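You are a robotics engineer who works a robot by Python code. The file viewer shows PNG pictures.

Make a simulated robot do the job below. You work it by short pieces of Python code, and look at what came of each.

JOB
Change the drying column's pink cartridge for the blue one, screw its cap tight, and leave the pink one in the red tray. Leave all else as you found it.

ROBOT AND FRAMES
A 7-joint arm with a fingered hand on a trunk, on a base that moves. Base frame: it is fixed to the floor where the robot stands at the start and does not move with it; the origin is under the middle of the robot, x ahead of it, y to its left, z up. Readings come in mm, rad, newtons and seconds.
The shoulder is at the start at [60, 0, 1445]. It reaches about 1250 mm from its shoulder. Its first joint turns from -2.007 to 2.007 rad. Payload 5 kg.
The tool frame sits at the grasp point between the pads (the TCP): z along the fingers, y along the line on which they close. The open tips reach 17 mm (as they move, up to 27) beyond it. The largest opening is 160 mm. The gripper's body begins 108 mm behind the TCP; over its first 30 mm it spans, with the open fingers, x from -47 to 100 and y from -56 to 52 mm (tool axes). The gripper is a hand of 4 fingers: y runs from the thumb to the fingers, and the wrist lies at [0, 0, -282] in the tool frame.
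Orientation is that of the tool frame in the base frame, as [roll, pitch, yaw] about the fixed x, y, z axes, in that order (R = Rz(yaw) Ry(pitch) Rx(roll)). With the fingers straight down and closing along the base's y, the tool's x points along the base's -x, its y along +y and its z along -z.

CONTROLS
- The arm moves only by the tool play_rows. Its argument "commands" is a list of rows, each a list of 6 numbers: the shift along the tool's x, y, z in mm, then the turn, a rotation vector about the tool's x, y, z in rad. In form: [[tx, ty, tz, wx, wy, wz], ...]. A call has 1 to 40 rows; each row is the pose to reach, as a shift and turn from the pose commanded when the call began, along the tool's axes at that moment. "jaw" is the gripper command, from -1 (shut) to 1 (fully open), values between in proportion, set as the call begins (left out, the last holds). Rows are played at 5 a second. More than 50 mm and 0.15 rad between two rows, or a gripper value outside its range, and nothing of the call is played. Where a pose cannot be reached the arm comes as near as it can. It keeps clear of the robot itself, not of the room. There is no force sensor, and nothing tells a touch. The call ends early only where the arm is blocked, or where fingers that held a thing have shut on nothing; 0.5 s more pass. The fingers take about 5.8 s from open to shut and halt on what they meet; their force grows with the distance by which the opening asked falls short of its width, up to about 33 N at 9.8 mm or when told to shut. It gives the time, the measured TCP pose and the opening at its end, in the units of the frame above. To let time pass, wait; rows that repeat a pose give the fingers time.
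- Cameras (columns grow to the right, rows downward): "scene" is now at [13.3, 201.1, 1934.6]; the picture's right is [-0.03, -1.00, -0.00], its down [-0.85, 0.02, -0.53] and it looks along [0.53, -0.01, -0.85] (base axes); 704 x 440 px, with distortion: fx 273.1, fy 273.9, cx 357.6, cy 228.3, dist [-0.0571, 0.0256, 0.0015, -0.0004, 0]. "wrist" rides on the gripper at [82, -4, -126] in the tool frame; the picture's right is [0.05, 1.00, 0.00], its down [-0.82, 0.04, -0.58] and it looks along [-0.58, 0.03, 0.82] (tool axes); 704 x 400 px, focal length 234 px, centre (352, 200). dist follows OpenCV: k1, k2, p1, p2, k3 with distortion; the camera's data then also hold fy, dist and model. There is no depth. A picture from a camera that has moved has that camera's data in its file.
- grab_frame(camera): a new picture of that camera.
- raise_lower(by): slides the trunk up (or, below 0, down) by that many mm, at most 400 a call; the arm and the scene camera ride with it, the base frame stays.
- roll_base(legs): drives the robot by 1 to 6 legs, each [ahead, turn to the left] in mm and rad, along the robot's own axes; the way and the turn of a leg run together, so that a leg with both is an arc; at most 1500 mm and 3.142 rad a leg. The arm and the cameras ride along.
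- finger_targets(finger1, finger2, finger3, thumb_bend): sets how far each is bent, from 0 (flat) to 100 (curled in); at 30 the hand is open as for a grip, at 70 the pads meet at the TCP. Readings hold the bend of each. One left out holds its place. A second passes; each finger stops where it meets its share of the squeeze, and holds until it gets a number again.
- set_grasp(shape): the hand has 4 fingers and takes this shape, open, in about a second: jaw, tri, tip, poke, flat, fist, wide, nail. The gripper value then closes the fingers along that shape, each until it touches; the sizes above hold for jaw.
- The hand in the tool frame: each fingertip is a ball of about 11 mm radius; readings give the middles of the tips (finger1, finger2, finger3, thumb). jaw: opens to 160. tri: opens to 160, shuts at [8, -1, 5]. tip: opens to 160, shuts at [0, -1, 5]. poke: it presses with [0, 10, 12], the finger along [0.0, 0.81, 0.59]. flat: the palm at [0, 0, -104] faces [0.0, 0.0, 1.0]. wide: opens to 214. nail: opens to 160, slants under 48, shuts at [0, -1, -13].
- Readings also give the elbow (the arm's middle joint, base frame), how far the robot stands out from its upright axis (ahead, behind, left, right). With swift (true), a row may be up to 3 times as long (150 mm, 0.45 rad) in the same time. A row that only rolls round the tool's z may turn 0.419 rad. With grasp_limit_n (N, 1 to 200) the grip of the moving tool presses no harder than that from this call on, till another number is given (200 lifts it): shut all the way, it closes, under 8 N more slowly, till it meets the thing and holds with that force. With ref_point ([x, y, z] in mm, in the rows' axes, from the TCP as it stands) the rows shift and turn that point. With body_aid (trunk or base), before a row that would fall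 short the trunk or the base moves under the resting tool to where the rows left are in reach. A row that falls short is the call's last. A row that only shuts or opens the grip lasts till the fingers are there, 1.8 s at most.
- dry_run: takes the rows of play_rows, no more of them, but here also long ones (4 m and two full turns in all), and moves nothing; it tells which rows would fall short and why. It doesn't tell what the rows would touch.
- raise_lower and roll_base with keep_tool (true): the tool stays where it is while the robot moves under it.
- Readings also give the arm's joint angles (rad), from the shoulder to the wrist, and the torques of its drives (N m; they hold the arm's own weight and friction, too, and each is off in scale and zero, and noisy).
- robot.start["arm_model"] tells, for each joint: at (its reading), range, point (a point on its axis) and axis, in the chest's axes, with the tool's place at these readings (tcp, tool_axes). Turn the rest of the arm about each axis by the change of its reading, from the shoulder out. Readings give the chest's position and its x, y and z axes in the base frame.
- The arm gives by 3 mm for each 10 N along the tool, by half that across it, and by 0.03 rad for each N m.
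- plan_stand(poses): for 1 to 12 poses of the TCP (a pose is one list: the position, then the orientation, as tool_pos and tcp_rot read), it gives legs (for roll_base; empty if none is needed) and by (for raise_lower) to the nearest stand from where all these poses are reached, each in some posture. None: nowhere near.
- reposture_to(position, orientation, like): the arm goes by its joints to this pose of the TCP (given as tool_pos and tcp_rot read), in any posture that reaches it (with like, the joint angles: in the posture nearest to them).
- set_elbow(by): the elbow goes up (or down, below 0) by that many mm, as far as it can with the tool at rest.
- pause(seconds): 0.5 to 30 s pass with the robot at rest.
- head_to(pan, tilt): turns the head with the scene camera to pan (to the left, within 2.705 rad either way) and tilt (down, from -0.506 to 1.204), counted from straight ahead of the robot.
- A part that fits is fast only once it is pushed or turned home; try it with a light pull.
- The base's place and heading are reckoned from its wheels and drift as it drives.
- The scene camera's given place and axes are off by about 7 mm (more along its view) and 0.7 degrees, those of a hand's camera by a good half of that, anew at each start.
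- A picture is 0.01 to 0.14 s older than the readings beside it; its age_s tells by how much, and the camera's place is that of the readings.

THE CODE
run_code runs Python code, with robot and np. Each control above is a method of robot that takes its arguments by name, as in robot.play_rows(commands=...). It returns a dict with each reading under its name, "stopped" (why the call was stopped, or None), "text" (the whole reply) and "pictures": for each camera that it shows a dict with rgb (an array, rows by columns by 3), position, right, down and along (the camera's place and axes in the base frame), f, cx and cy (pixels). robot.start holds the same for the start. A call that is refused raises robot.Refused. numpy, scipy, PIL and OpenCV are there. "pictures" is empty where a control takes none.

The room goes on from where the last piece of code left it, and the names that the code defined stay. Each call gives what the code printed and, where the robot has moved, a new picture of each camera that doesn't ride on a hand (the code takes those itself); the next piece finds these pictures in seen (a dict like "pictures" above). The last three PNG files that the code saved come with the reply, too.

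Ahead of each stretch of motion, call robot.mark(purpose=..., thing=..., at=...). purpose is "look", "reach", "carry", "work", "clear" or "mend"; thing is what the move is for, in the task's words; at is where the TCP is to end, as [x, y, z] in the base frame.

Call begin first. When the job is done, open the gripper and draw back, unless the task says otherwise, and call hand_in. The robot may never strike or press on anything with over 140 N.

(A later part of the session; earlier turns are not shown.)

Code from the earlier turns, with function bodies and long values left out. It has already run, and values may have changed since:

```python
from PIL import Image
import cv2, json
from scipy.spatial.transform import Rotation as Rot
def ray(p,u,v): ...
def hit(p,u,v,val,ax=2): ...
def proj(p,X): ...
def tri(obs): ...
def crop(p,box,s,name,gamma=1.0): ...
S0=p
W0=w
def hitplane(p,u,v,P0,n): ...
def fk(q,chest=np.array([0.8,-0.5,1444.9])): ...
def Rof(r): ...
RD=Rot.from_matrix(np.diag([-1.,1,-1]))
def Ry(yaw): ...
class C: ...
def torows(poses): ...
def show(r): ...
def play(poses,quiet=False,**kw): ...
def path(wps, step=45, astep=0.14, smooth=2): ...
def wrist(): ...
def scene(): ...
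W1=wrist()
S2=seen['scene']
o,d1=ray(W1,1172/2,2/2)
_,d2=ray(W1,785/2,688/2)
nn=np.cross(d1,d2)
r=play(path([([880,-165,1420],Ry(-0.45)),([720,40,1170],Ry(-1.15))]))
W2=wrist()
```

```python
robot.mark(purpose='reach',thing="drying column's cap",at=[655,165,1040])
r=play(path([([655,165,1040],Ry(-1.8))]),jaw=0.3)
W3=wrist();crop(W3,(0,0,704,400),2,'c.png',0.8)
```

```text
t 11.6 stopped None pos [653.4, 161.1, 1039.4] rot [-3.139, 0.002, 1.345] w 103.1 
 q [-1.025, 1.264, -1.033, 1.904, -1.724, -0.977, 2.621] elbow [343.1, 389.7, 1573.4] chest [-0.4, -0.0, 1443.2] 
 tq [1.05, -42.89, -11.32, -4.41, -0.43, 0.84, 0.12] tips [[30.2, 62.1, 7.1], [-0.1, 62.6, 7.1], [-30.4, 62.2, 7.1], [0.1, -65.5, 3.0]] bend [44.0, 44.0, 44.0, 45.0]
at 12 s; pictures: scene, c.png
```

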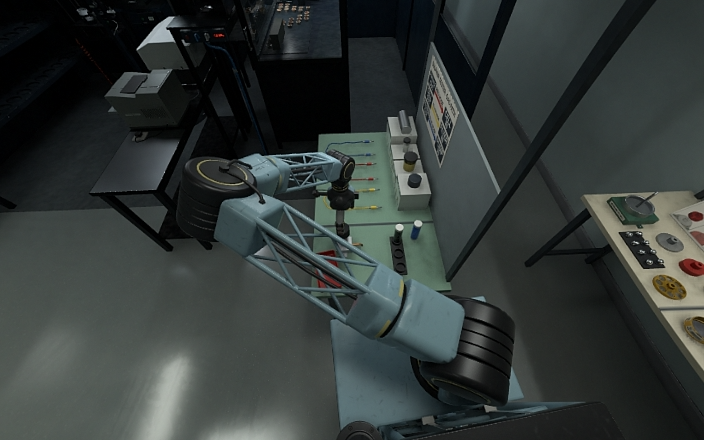

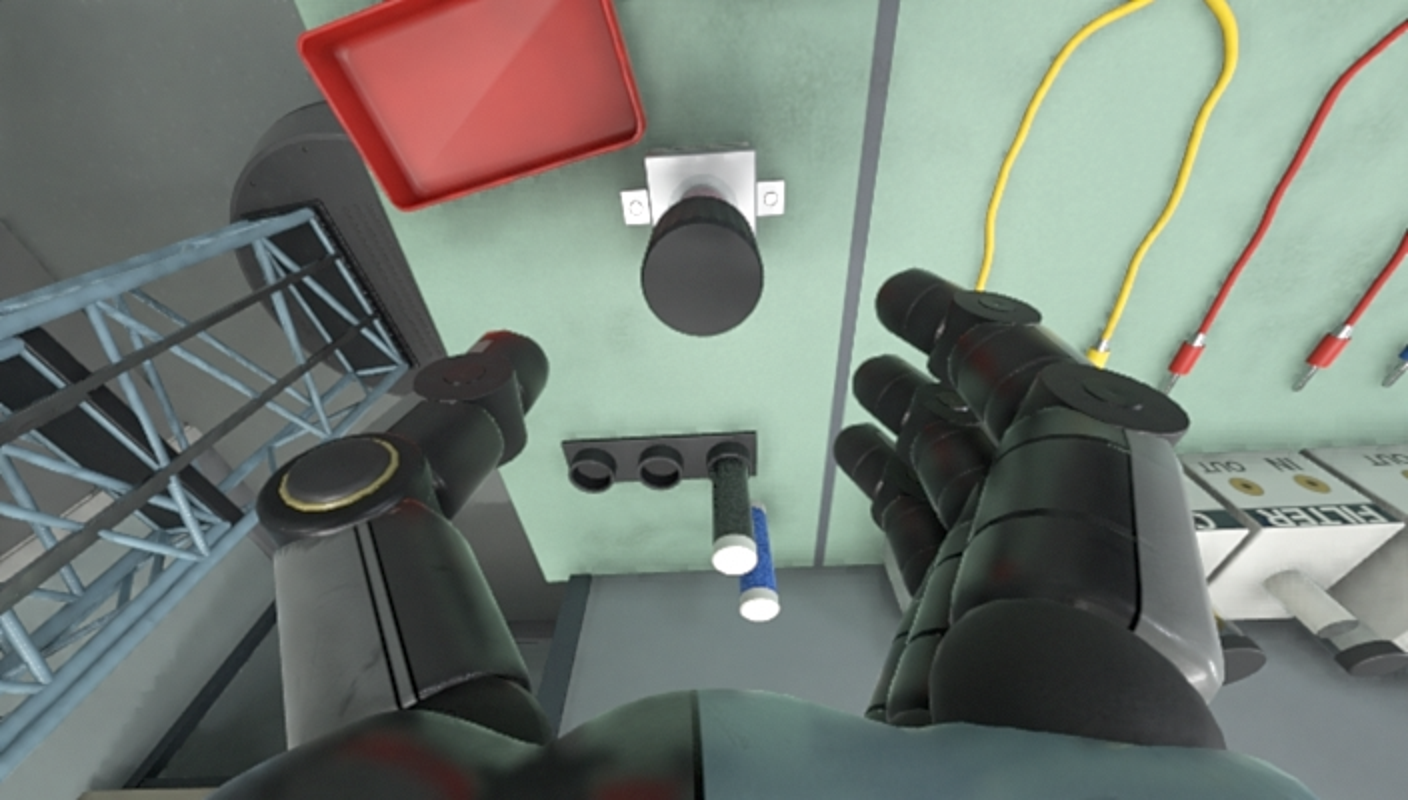

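```python
crop(W3,(300,60,410,180),9,'a.png',0.8)
crop(W2,(300,0,400,60),10,'b.png',1)
crop(W2,(190,50,330,210),7,'c.png',1)
```

```text
at 12 s; pictures: a.png, b.png, c.png
```

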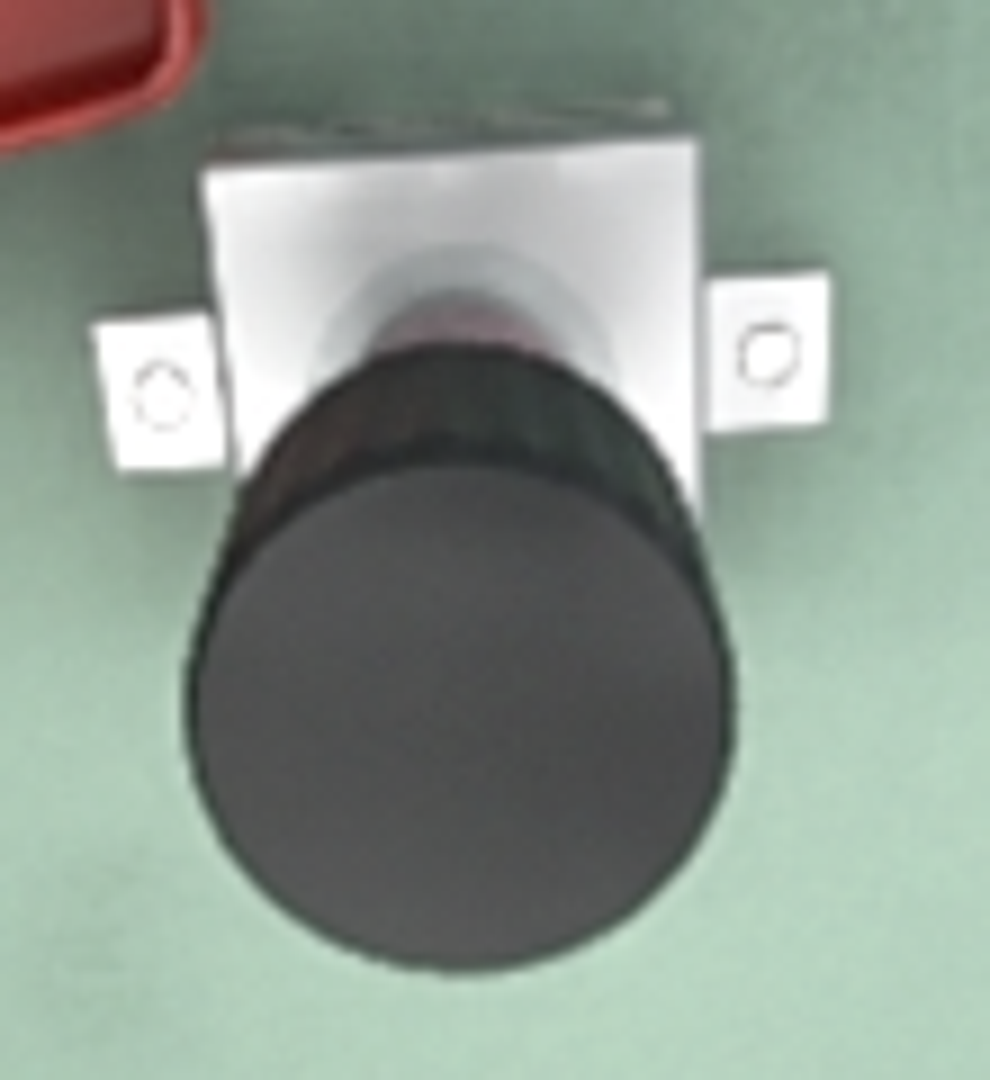

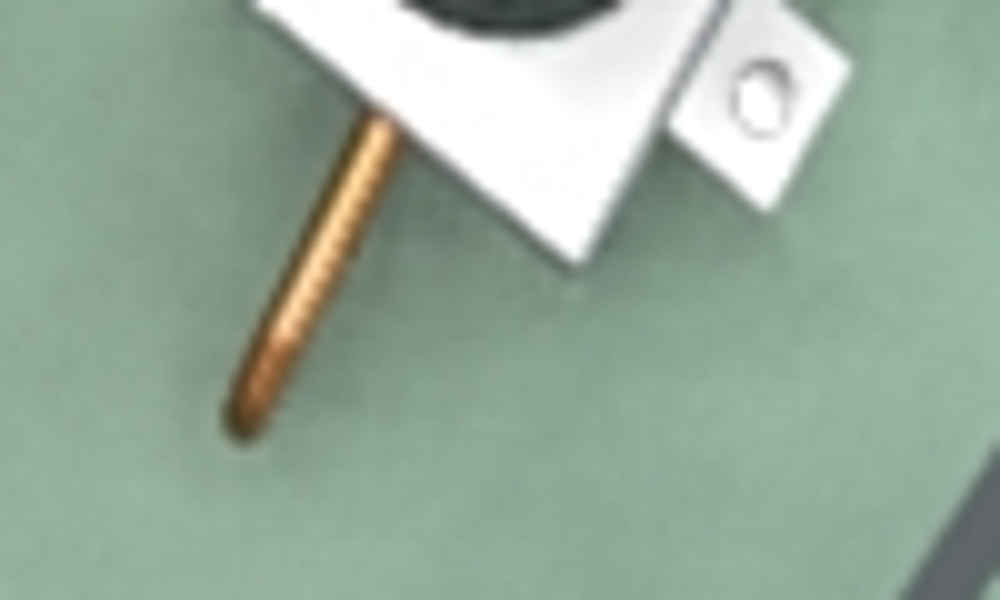

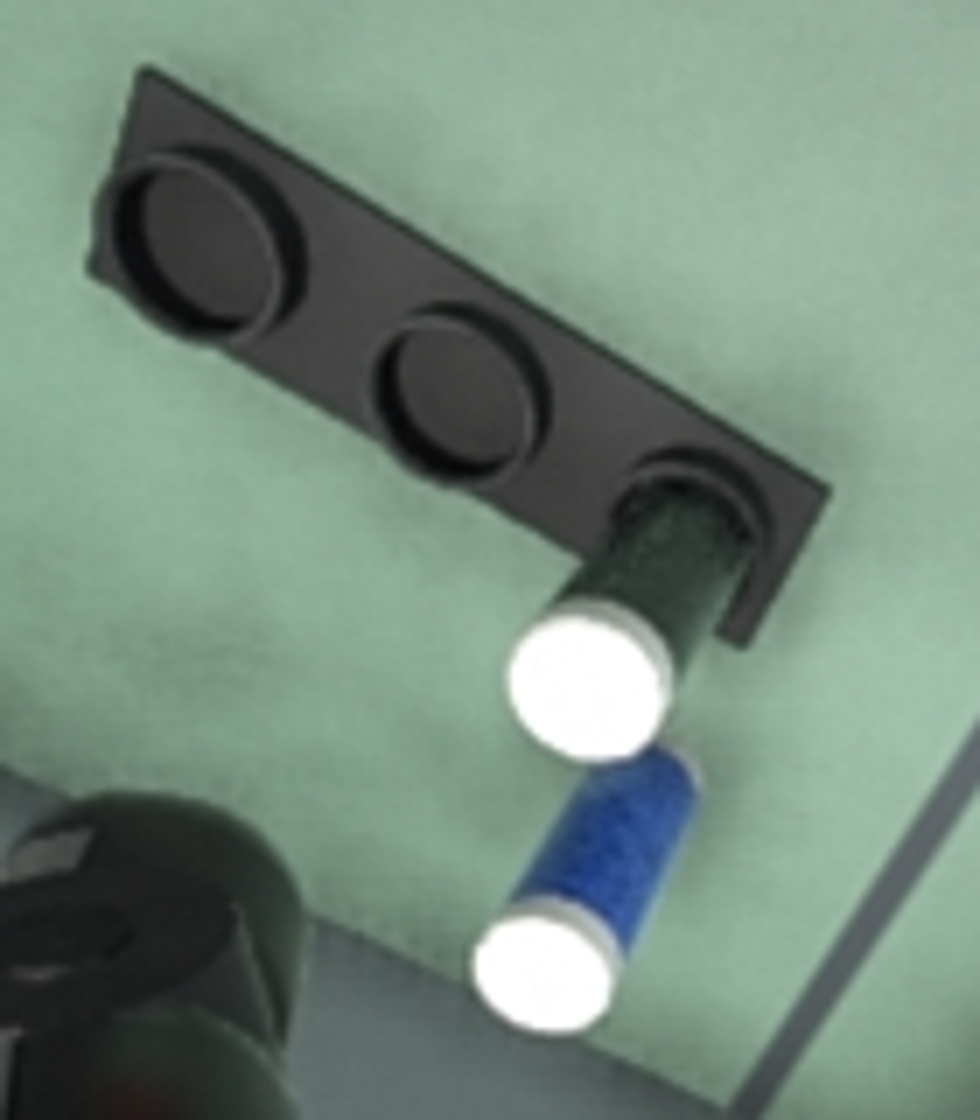

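```python
crop(W3,(265,200,425,320),8,'a.png',1)
crop(W3,(130,0,340,120),6,'b.png',1)
for W in (W0,W1,W2,W3): print(W['position'],W['right'],W['along'])
```

```text
[ 711.4 -453.4 1177.9] [-0.053  0.999  0.001] [ 0.578  0.031 -0.815]
[ 721.3 -440.8 1547. ] [-0.051  0.999 -0.001] [ 0.577  0.028 -0.816]
[ 683.3  111.8 1294. ] [0.892 0.452 0.002] [ 0.263 -0.515 -0.816]
[ 668.8  243.1 1164.5] [ 0.985 -0.176 -0.   ] [-0.102 -0.57  -0.816]
at 12 s; pictures: a.png, b.png
```

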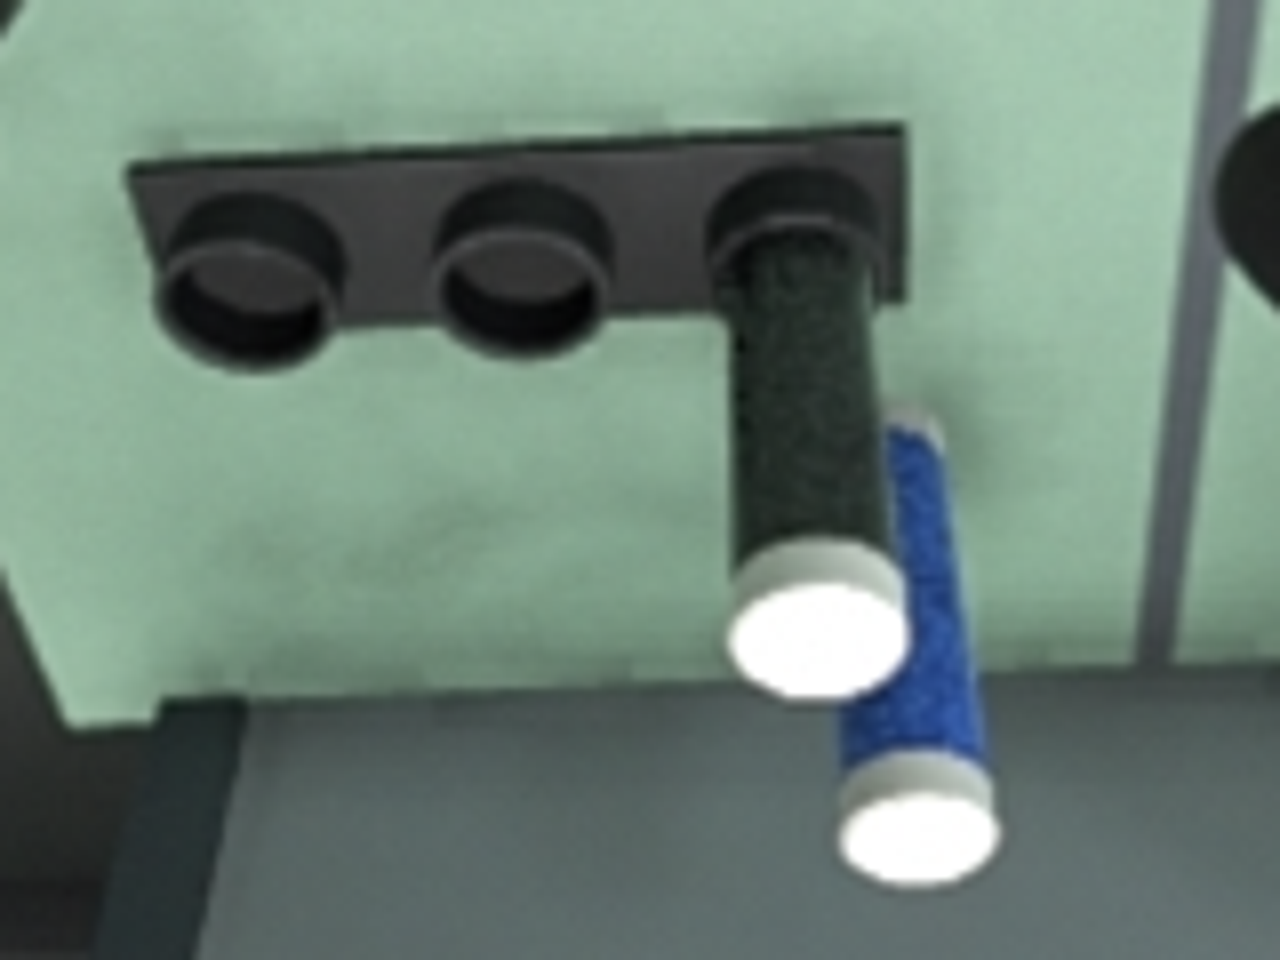

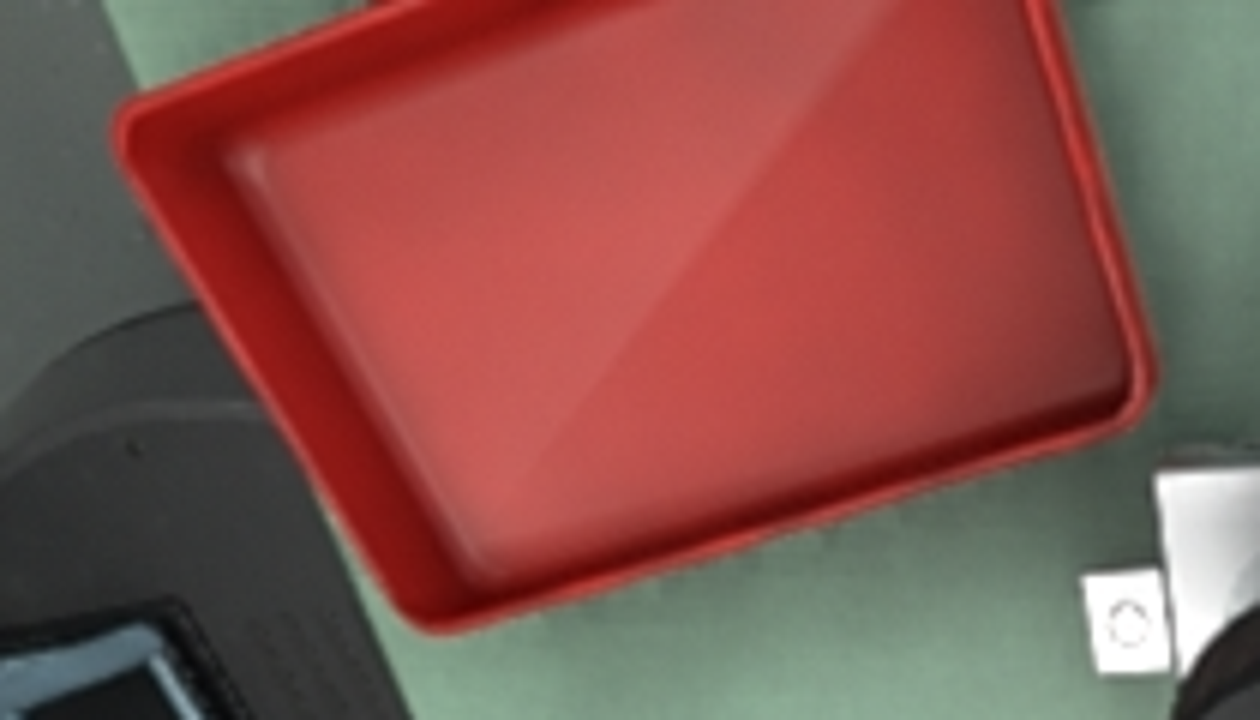

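```python
def cp(W,box,s,x,y): return (W,box[0]+x/s,box[1]+y/s)
OB={
'boltfar':[cp(W2,(300,0),10,762,101),cp(W3,(300,60),9,770,356),cp(W1,(560,0),8,158,352)],
'tabc1':[cp(W2,(300,0),10,853,65),cp(W3,(300,60),9,831,271),cp(W1,(560,0),8,168,396)],
'tabc2':[cp(W2,(300,0),10,768,214),cp(W3,(300,60),9,829,423),cp(W1,(560,0),8,103,384)],
'rackA':[cp(W2,(190,50),7,141,68),cp(W3,(265,200),8,127,172)],
'rackB':[cp(W2,(190,50),7,831,492),cp(W3,(265,200),8,907,133)],
'rackC':[cp(W2,(190,50),7,743,652),cp(W3,(265,200),8,908,303)],
'green':[cp(W2,(190,50),7,587,687),cp(W3,(265,200),8,818,640)],
'blue':[cp(W2,(190,50),7,543,973),cp(W3,(265,200),8,919,837)],
'tcorner':[(W2,293/2,286/2),cp(W3,(265,200),8,70,729)],
'plug':[(W2,793/2,284/2),(W3,1099/2,357/2)],
}
for k,v in OB.items(): print(k,tri(v), tri(v[:2])[0])
b1=tri(OB['boltfar'][:2])[0];b2=hit(*cp(W3,(300,60),9,163,396),b1[2]);print(b2,(b1+b2)/2)
def circfit(P):
    P=np.array(P)[:,:2];A=np.c_[2*P,np.ones(len(P))];s=np.linalg.lstsq(A,(P**2).sum(1),rcond=None)[0]
    R=np.sqrt(s[2]+s[:2]@s[:2]);return s[:2],R,np.std(np.linalg.norm(P-s[:2],axis=1))
e3=[cp(W3,(300,60),9,*a) for a in [(462,462),(300,510),(205,640),(195,740),(260,890),(462,974),(650,900),(728,720),(700,590),(600,495)]]
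e1=[cp(W1,(560,0),8,*a) for a in [(645,230),(690,286),(780,262),(880,170),(935,60),(900,5),(780,40),(690,130)]]
for z in (930,940,950,960,970): print(z,circfit([hit(*e,z) for e in e3]),circfit([hit(*e,z) for e in e1]))
```

```text
boltfar (array([706.585, 158.55 , 804.273]), [1.4, 3.8, 5.2]) [704.074 158.224 803.203]
tabc1 (array([717.67 , 169.326, 803.854]), [1.6, 4.2, 5.8]) [714.95  168.908 801.98 ]
tabc2 (array([715.429, 146.375, 803.24 ]), [1.9, 4.0, 5.9]) [712.555 146.035 802.59 ]
rackA (array([472.666, -37.067, 802.444]), [0.5, 0.5]) [472.666 -37.067 802.444]
rackB (array([669.241, -58.203, 803.337]), [1.0, 1.0]) [669.241 -58.203 803.337]
rackC (array([ 662.605, -117.485,  802.477]), [0.7, 0.7]) [ 662.605 -117.485  802.477]
green (array([637.016, -83.674, 928.274]), [1.4, 1.4]) [637.016 -83.674 928.274]
blue (array([ 648.502, -174.08 ,  919.527]), [1.1, 1.1]) [ 648.502 -174.08   919.527]
tcorner (array([ 367.041, -268.568,  797.528]), [0.6, 0.6]) [ 367.041 -268.568  797.528]
plug (array([840.183,  43.958, 930.276]), [38.1, 38.1]) [840.183  43.958 930.276]
[605.018 169.304 803.203] [654.546 163.764 803.203]
930 (array([651.827, 152.838]), np.float64(31.031900290861238), np.float64(0.22336611262916967)) (array([662.395, 194.239]), np.float64(29.098447527332183), np.float64(0.7538433570275898))
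940 (array([652.551, 156.687]), np.float64(29.708578316830543), np.float64(0.21384090526759297)) (array([663.349, 183.947]), np.float64(28.626835735971376), np.float64(0.741625474417885))
950 (array([653.275, 160.536]), np.float64(28.385256342809807), np.float64(0.20431569790602433)) (array([664.304, 173.654]), np.float64(28.155223944609155), np.float64(0.7294075918082011))
960 (array([653.999, 164.385]), np.float64(27.061934368783284), np.float64(0.194790490544412)) (array([665.259, 163.362]), np.float64(27.683612153235988), np.float64(0.7171897091985062))
970 (array([654.722, 168.234]), np.float64(25.738612394767042), np.float64(0.1852652831828419)) (array([666.213, 153.07 ]), np.float64(27.212000361870558), np.float64(0.7049718265888496))
at 12 s; pictures: none, as the robot has not moved
```

```python
from scipy.optimize import least_squares
del OB['plug']
def corr(W,x,y=np.zeros(6)):
    M=np.stack([W['right'],W['down'],W['along']],1);U,_,Vt=np.linalg.svd(M);M=U@Vt
    M2=Rot.from_rotvec(y[3:]).as_matrix()@M@Rot.from_rotvec(x[3:6]).as_matrix()
    V=dict(W);V['position']=W['position']+M@x[:3]+y[:3];V['right'],V['down'],V['along']=M2.T
    return V
def pj(p,X):
    X=X-p['position'];z=X@p['along'];return np.array([p['cx']+p['f']*(X@p['right'])/z,p['cy']+p['f']*(X@p['down'])/z])
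def BA(OB,sig=0.4):
    views=[];
    for v in OB.values():
        for o in v:
            if not any(o[0] is w for w in views):views.append(o[0])
    idx=lambda W:[i for i,w in enumerate(views) if w is W][0]
    ks=list(OB);nv=len(views)
    x0=np.r_[np.zeros(6+6*nv),np.concatenate([tri(OB[k])[0] for k in ks])]
    def f(x):
        Y=x[6:6+6*nv].reshape(-1,6);P=x[6+6*nv:].reshape(-1,3)
        V=[corr(w,x[:6],Y[i]) for i,w in enumerate(views)]
        res=[x[:3]/2.5,x[3:6]/0.005,(Y[:,:3]/0.7).ravel(),(Y[:,3:]/0.0015).ravel()]
        for j,k in enumerate(ks):
            for W,u,v in OB[k]: res.append((pj(V[idx(W)],P[j])-[u,v])/sig)
        return np.concatenate(res)
    s=least_squares(f,x0,x_scale='jac');cov=np.linalg.inv(s.jac.T@s.jac)
    print('cost',s.cost,len(s.fun)-len(x0),'he',s.x[:6],'sd',np.sqrt(np.diag(cov))[:6])
    return s.x[:6],dict(zip(ks,s.x[6+6*nv:].reshape(-1,3)))
HE,PT=BA(OB);print(PT)
V=corr(W3,HE)
b1=PT['boltfar'];b2=hit(*cp(V,(300,60),9,163,396),b1[2]);print((b1+b2)/2)
for z in (955,960): print(z,circfit([hit(V,*e[1:],z) for e in e3]))
for z in (915,920,925): print(z,np.linalg.norm(hit(*cp(V,(300,60),9,462,342),z)[:2]-(b1+b2)[:2]/2))
def overlay_tips(W,r,name,HE):
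    s=3;a=np.array(Image.fromarray((255*(W['rgb']/255.)**0.7).astype(np.uint8)).resize((704*s,400*s),Image.BICUBIC))
    for V,col in ((W,(255,0,0)),(corr(W,HE),(0,255,255))):
        for t in r['fingertips']:
            X=np.array(r['tool_pos'])+Rof(r).apply(t);d=X-V['position'];d/=np.linalg.norm(d)
            e1=np.cross(d,[0,0,1]);e1/=np.linalg.norm(e1);e2=np.cross(d,e1)
            pts=np.array([pj(V,X+11*(np.cos(t)*e1+np.sin(t)*e2)) for t in np.linspace(0,6.28,40)])*s
            cv2.polylines(a,[pts.astype(np.int32)],True,col,1,cv2.LINE_AA)
    Image.fromarray(a).crop((600,330,1600,830)).resize((1500,750)).save(name)
overlay_tips(W3,r,'a.png',HE)
```

```text
cost 2.9877687740762817 15 he [ 0.555 -1.954 -1.385  0.001  0.004 -0.004] sd [2.123 2.099 2.304 0.003 0.003 0.004]
{'boltfar': array([704.602, 161.183, 803.761]), 'tabc1': array([715.501, 171.961, 803.148]), 'tabc2': array([713.404, 149.017, 802.504]), 'rackA': array([474.028, -35.791, 801.498]), 'rackB': array([671.134, -55.426, 803.183]), 'rackC': array([ 664.831, -114.668,  802.338]), 'green': array([638.992, -81.215, 928.086]), 'blue': array([ 650.985, -171.353,  919.372]), 'tcorner': array([ 369.998, -267.669,  796.783])}
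[655.744 166.443 803.761]
955 (array([655.276, 164.885]), np.float64(27.704005226950976), np.float64(0.19933791838596976))
960 (array([655.622, 166.805]), np.float64(27.04280796862947), np.float64(0.19458042270845094))
915 28.2342872449432
920 29.27466501089049
925 30.315053176425074
at 12 s; pictures: a.png
```

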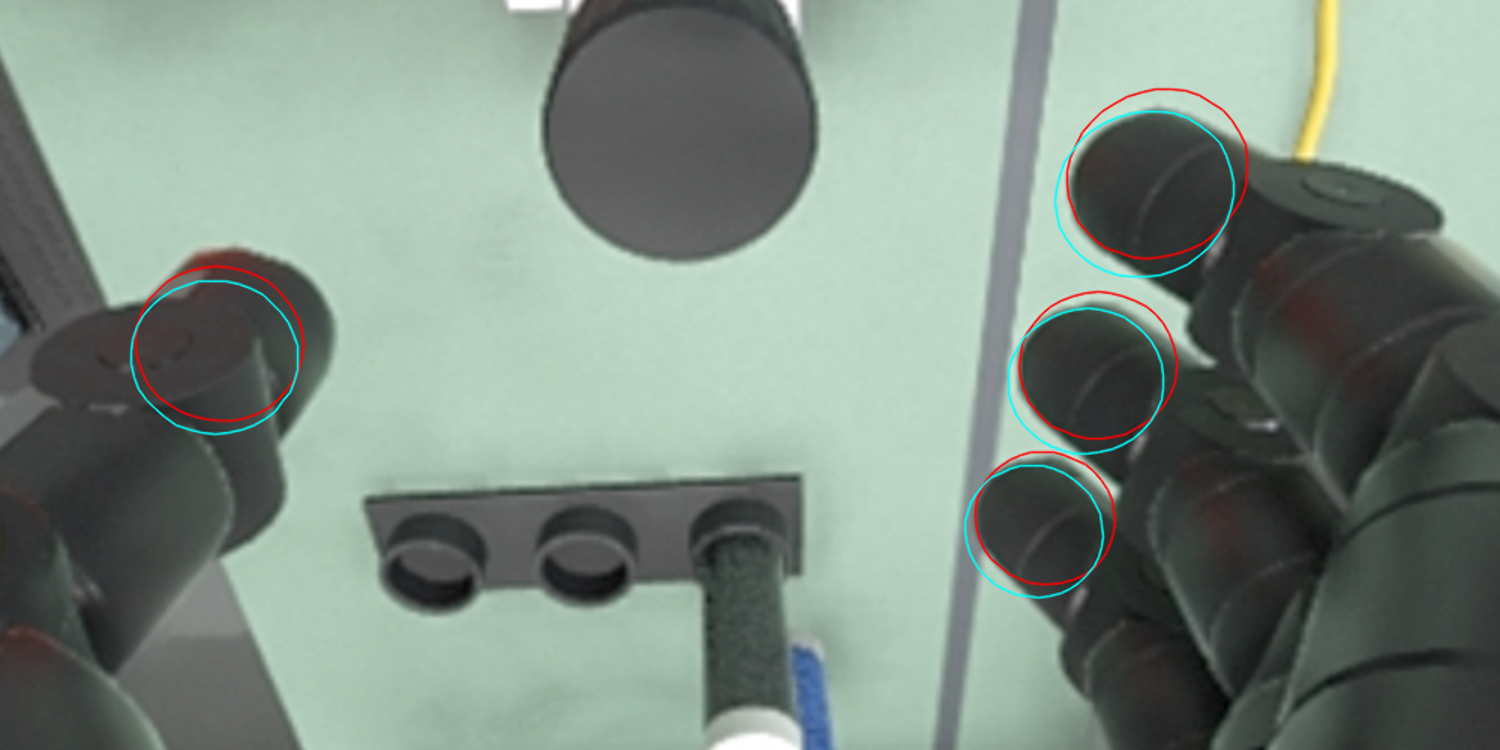

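```python
R3=r
def sync(): C.p=np.array(C.last['tool_pos'],float)
sync()
robot.mark(purpose='reach',thing="drying column's cap",at=[655,165.5,943])
r=play(path([([655,165.5,943],Ry(-2.05))],step=30),jaw=0.0)
R4=r;W4=wrist();crop(W4,(0,0,704,400),2,'c.png',0.8);crop(W4,(270,70,450,270),6,'a.png',0.8)
```

```text
t 12.8 stopped None pos [654.8, 167.7, 943.4] rot [-3.138, 0.005, 1.093] w 82.7 
 q [-0.983, 1.398, -0.937, 1.824, -1.604, -0.922, 2.85] elbow [361.4, 392.8, 1503.4] chest [0.8, -0.2, 1443.2] 
 tq [1.37, -45.11, -11.69, -1.47, -0.37, 1.14, -0.24] tips [[29.8, 51.5, 7.0], [0.1, 51.3, 6.6], [-30.4, 50.9, 7.3], [1.0, -55.0, 3.8]] bend [50.0, 50.0, 50.0, 49.0]
at 13 s; pictures: scene, c.png, a.png
```

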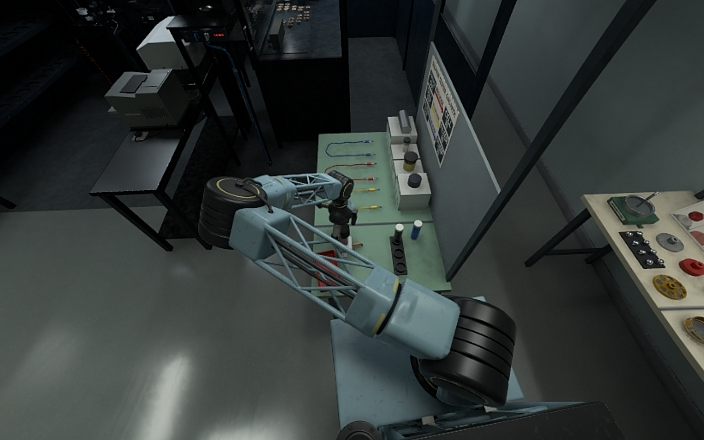

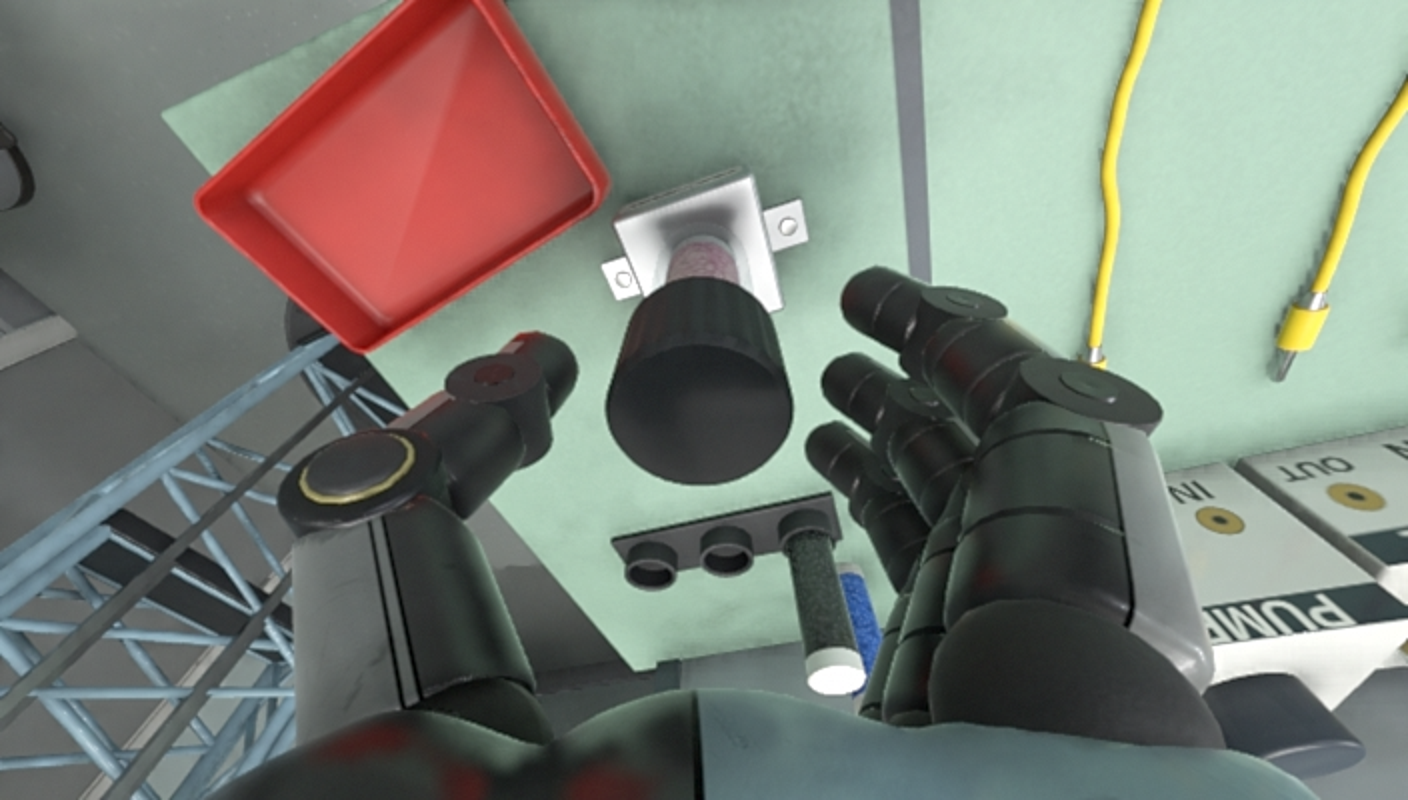

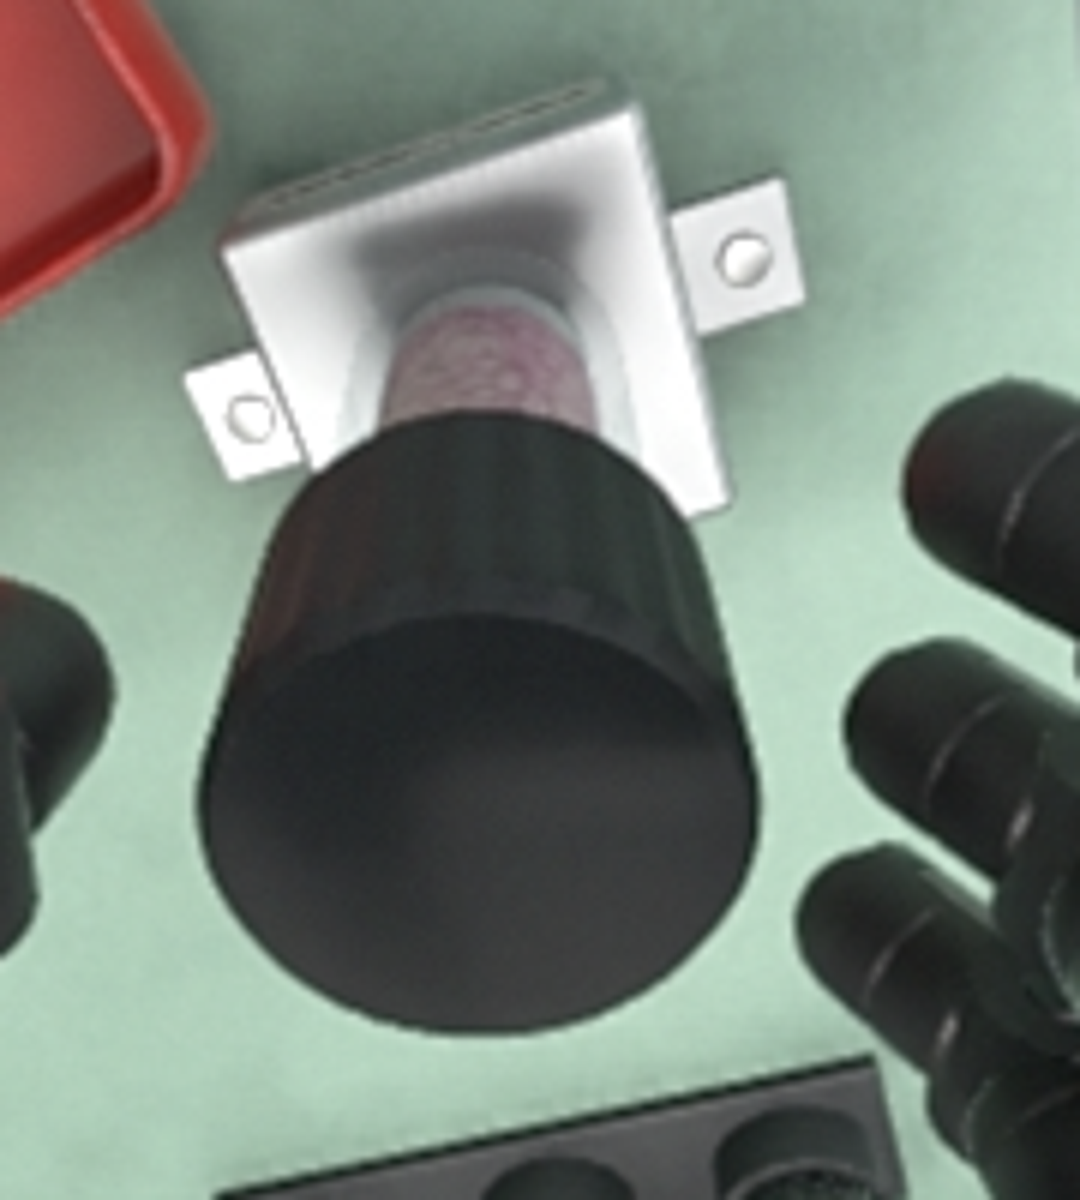

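```python
c4=lambda x,y:cp(W4,(270,70),6,x,y)
OB['boltfar'].append(c4(743,259));OB['tabc1'].append(c4(782,177));OB['tabc2'].append(c4(805,300))
OB['boltnear']=[cp(W3,(300,60),9,163,396),c4(251,419)]
OB['blockA']=[cp(W3,(300,60),9,202,172),c4(222,248)]
OB['blockB']=[cp(W3,(300,60),9,698,139),c4(638,102)]
OB['blockC']=[cp(W2,(300,0),10,578,267),c4(731,503)]
OB['rackB'].append(c4(873,1066))
OB['green'].append((W4,836/2,680/2))
HE,PT=BA(OB);print(PT)
print((PT['boltfar']+PT['boltnear'])/2,(PT['blockA']+PT['blockC'])/2)
e4=[c4(*a) for a in [(197,810),(230,910),(330,1000),(480,1036),(630,1000),(730,910),(762,810)]]
for he in (HE,np.zeros(6)):
  V=corr(W4,he);V3=corr(W3,he)
  for z in (955,960,965): print(z,circfit([hit(V,*e[1:],z) for e in e4]),circfit([hit(V3,*e[1:],z) for e in e3]))
for z in (910,915,920): print(z,np.linalg.norm(hit(corr(W4,HE),*c4(480,410)[1:],z)[:2]-(PT['boltfar']+PT['boltnear'])[:2]/2))
```

```text
cost 4.859408039864821 29 he [ 0.061 -2.452 -1.773  0.002  0.002 -0.005] sd [1.915 2.011 2.257 0.003 0.003 0.004]
{'boltfar': array([703.353, 161.985, 799.517]), 'tabc1': array([714.296, 172.762, 799.105]), 'tabc2': array([711.999, 149.672, 798.288]), 'rackA': array([470.706, -36.497, 798.132]), 'rackB': array([669.07 , -56.241, 799.632]), 'rackC': array([ 662.996, -116.129,  798.444]), 'green': array([637.272, -82.461, 925.31 ]), 'blue': array([ 649.262, -173.182,  916.567]), 'tcorner': array([ 365.399, -270.605,  792.915]), 'boltnear': array([604.54 , 172.309, 798.897]), 'blockA': array([621.265, 205.834, 817.097]), 'blockB': array([695.033, 195.625, 803.414]), 'blockC': array([686.506, 128.088, 823.12 ])}
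[653.947 167.147 799.207] [653.885 166.961 820.108]
955 (array([654.313, 167.743]), np.float64(28.221268736090426), np.float64(0.15951010492717876)) (array([654.575, 165.926]), np.float64(27.689953083559363), np.float64(0.20363568659456802))
960 (array([655.981, 171.225]), np.float64(26.96608682399038), np.float64(0.15241566135800547)) (array([654.929, 167.839]), np.float64(27.029181221146683), np.float64(0.19877628031535668))
965 (array([657.648, 174.707]), np.float64(25.710904911910685), np.float64(0.14532121778875282)) (array([655.282, 169.751]), np.float64(26.368409358722754), np.float64(0.1939168740361499))
955 (array([652.495, 164.753]), np.float64(28.26624938407242), np.float64(0.164153643601665)) (array([653.642, 162.468]), np.float64(27.72210223935636), np.float64(0.19981759009460281))
960 (array([654.185, 168.247]), np.float64(27.00885394882671), np.float64(0.15685143525644119)) (array([654.003, 164.392]), np.float64(27.060476887598067), np.float64(0.19504867386324196))
965 (array([655.876, 171.741]), np.float64(25.751458513594446), np.float64(0.1495492269111493)) (array([654.365, 166.316]), np.float64(26.398851535822892), np.float64(0.1902797576318693))
910 28.23450581858608
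915 30.115200982989954
920 31.996195436426515
at 13 s; pictures: none, as the robot has not moved
```

```python
robot.mark(purpose='reach',thing="drying column's cap",at=[654,166.5,941])
r=play([(C.p+[-0.7,-0.5,-2],C.R)],jaw=-1)
R5=r;W5=wrist();crop(W5,(230,70,490,280),5,'a.png',0.6)
print(r['text'])
```

```text
t 14.2 stopped None pos [654.9, 167.7, 940.7] rot [-3.14, 0.004, 1.093] w 51.7 
 q [-0.981, 1.4, -0.934, 1.822, -1.6, -0.918, 2.847] elbow [367.3, 391.9, 1504.1] chest [0.7, 0.0, 1443.2] 
 tq [2.66, -44.51, -11.61, -1.78, -0.26, 0.82, 0.07] tips [[30.0, 30.1, 7.1], [0.0, 38.1, 6.5], [-29.9, 29.8, 6.1], [0.5, -41.2, 4.0]] bend [60.0, 56.0, 60.0, 55.0]
time: 14.2
tool_pos: [654.9, 167.7, 940.7]
tcp_rot: [-3.14, 0.004, 1.093]
grip_width: 51.7
shape: jaw
bend: [60.0, 56.0, 60.0, 55.0]
fingertips: [[30.0, 30.1, 7.1], [0.0, 38.1, 6.5], [-29.9, 29.8, 6.1], [0.5, -41.2, 4.0]]
joint angles: [-0.981, 1.4, -0.934, 1.822, -1.6, -0.918, 2.847]
joint torques: [2.66, -44.51, -11.61, -1.78, -0.26, 0.82, 0.07]
elbow: [367.3, 391.9, 1504.1]
joints allow a turn about the tool's z of: [0.175, -6.283]
trunk travel left (down, up): [-800.0, 190.0]
robot x, y, heading: [0.9, 0.2, 0.002]
stands out: [744.0, 310.0, 490.0, 350.0]
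chest position: [0.7, 0.0, 1443.2]
chest axes: [[1.0, 0.0, -0.0001], [0.0, 1.0, -0.0003], [0.0001, 0.0003, 1.0]]
head pan, tilt: [-0.148, 1.0]
at 14 s; pictures: scene, a.png
```

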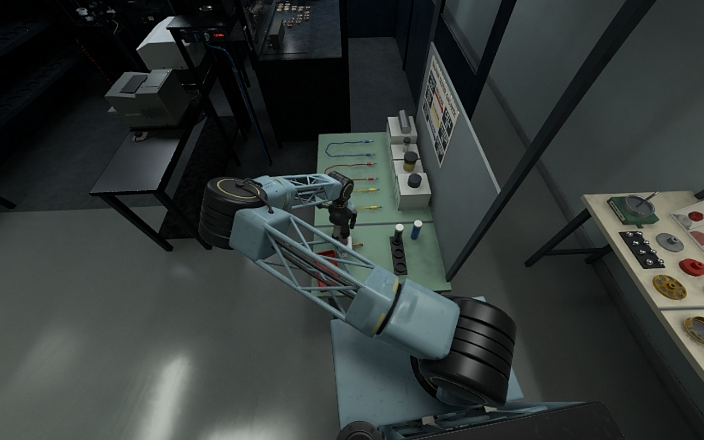

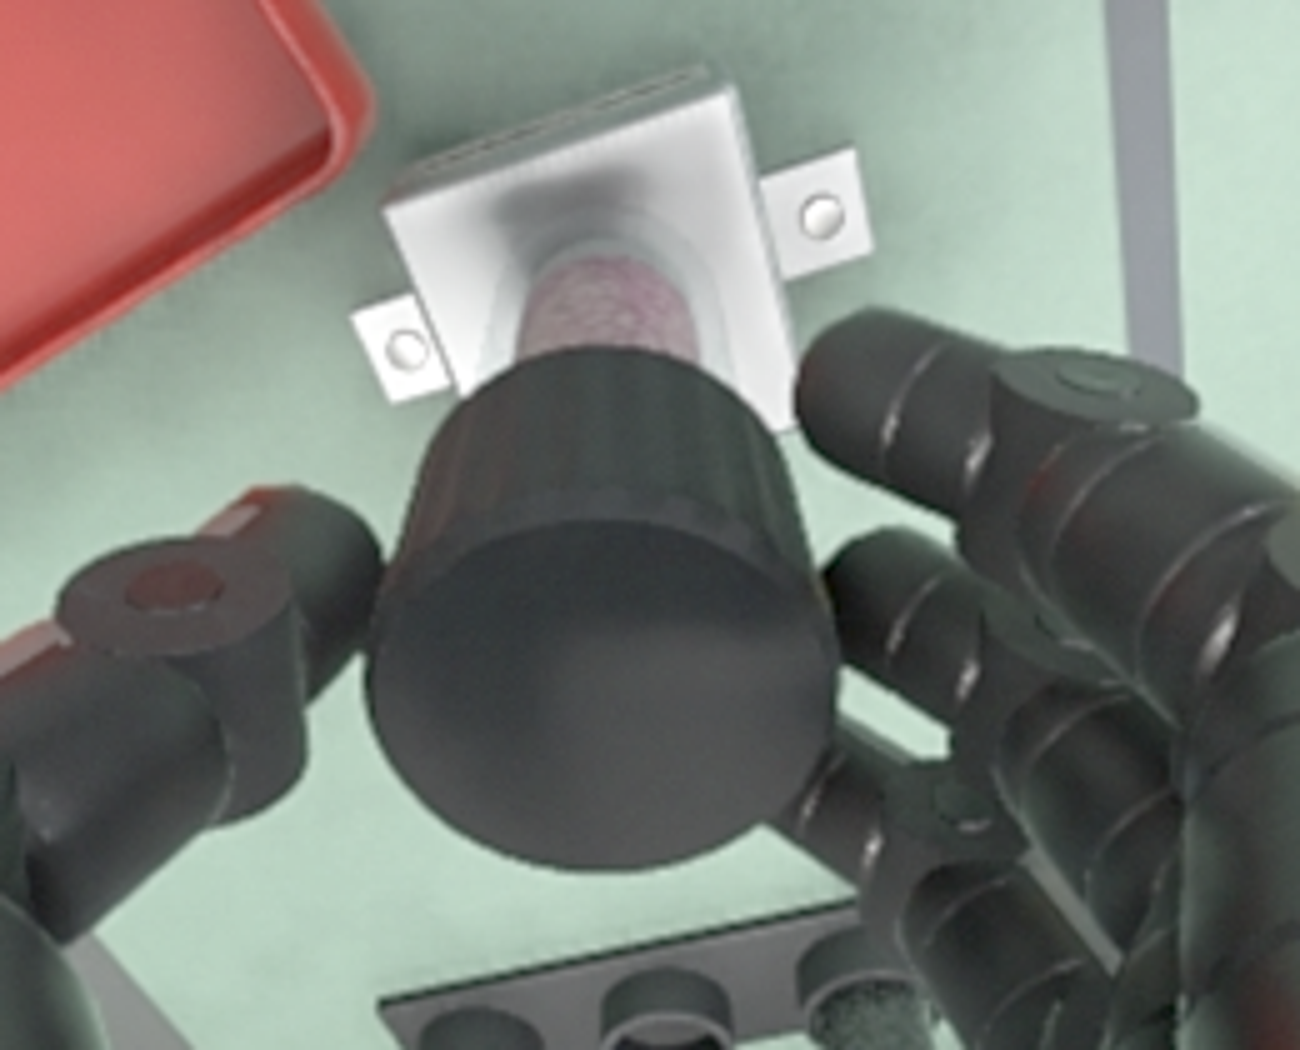

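```python
g=robot.grab_frame(camera='wrist');print(g.get('fingertips'),g.get('time'))
robot.mark(purpose='reach',thing="drying column's cap",at=[654,166.5,941])
r=robot.finger_targets(finger1=72,finger2=70,finger3=72,thumb_bend=70);C.last=r;show(r)
R5=r;W5=wrist();crop(W5,(230,70,490,280),5,'a.png',0.6)
```

```text
None None
t 15.2 stopped None pos [655.0, 167.8, 945.7] rot [-3.135, 0.002, 1.092] w 49.6 
 q [-0.981, 1.395, -0.935, 1.824, -1.604, -0.923, 2.845] elbow [365.7, 392.8, 1505.3] chest [-1.7, 0.3, 1444.6] 
 tq [2.94, -39.7, -8.61, -2.15, -0.19, 1.47, 0.25] tips [[29.8, 18.9, 8.1], [-0.3, 35.9, 12.8], [-30.2, 22.1, 9.2], [0.5, -38.9, 9.9]] bend [66.0, 56.0, 64.0, 64.0]
at 15 s; pictures: scene, a.png
```

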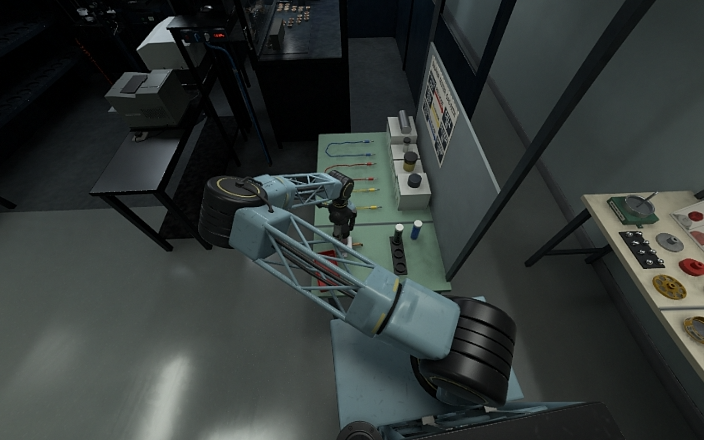

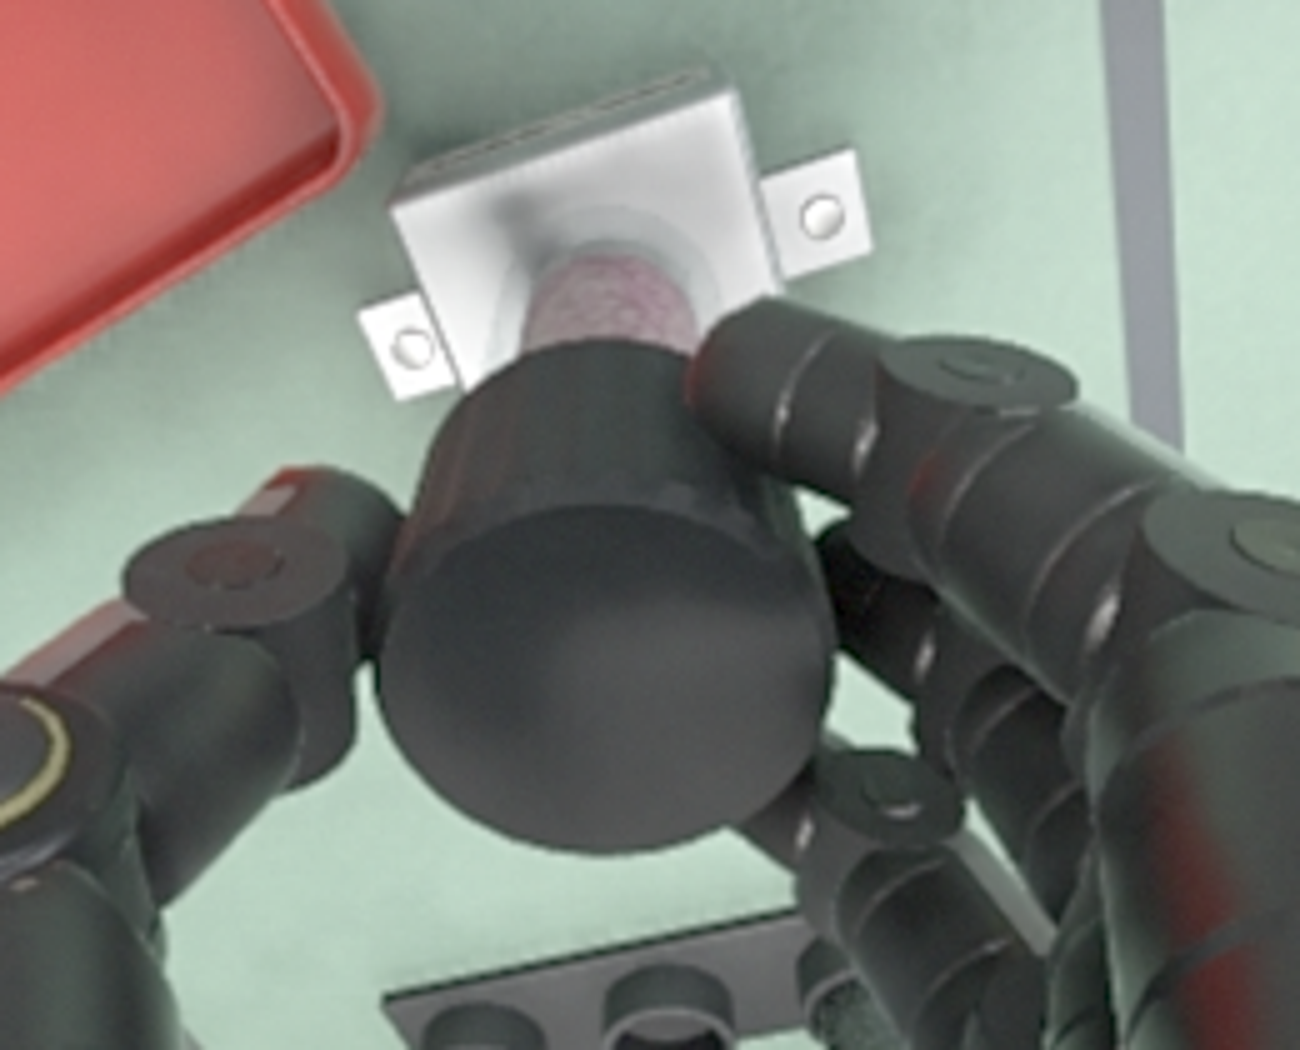

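```python
def screw(ang,dz,off,step=0.14,dz0=0):
    n=int(np.ceil(abs(ang)/step));c=C.p+C.R.apply(off);out=[]
    for i in range(1,n+1):
        R=Rot.from_euler('z',ang*i/n)*C.R
        out.append((c-R.apply(off)+[0,0,dz*i/n+dz0*min(1,i/2)],R))
    return out
OFF=np.array([-1.2,-1.0,0])
robot.mark(purpose='work',thing="drying column's cap",at=[654,167,948])
r=play(screw(1.9,1.0,OFF,dz0=4.5));print(C.p)
R6=r;W6=wrist();crop(W6,(230,70,490,280),5,'a.png',0.6);crop(W6,(0,0,704,400),2,'c.png',0.8)
```

```text
t 18.6 stopped None pos [652.8, 167.5, 946.0] rot [-3.137, 0.0, 2.996] w 49.5 
 q [-0.972, 1.368, -0.909, 1.836, -1.623, -0.881, 0.942] elbow [367.0, 388.7, 1518.2] chest [-1.2, 0.4, 1444.8] 
 tq [1.24, -45.79, -9.16, -1.12, -0.26, 0.25, 0.1] tips [[29.8, 18.9, 8.1], [0.2, 37.4, 12.1], [-30.2, 22.1, 9.2], [0.5, -38.9, 9.9]] bend [66.0, 56.0, 63.0, 64.0]
[651.822 165.564 946.5  ]
at 19 s; pictures: scene, a.png, c.png
```

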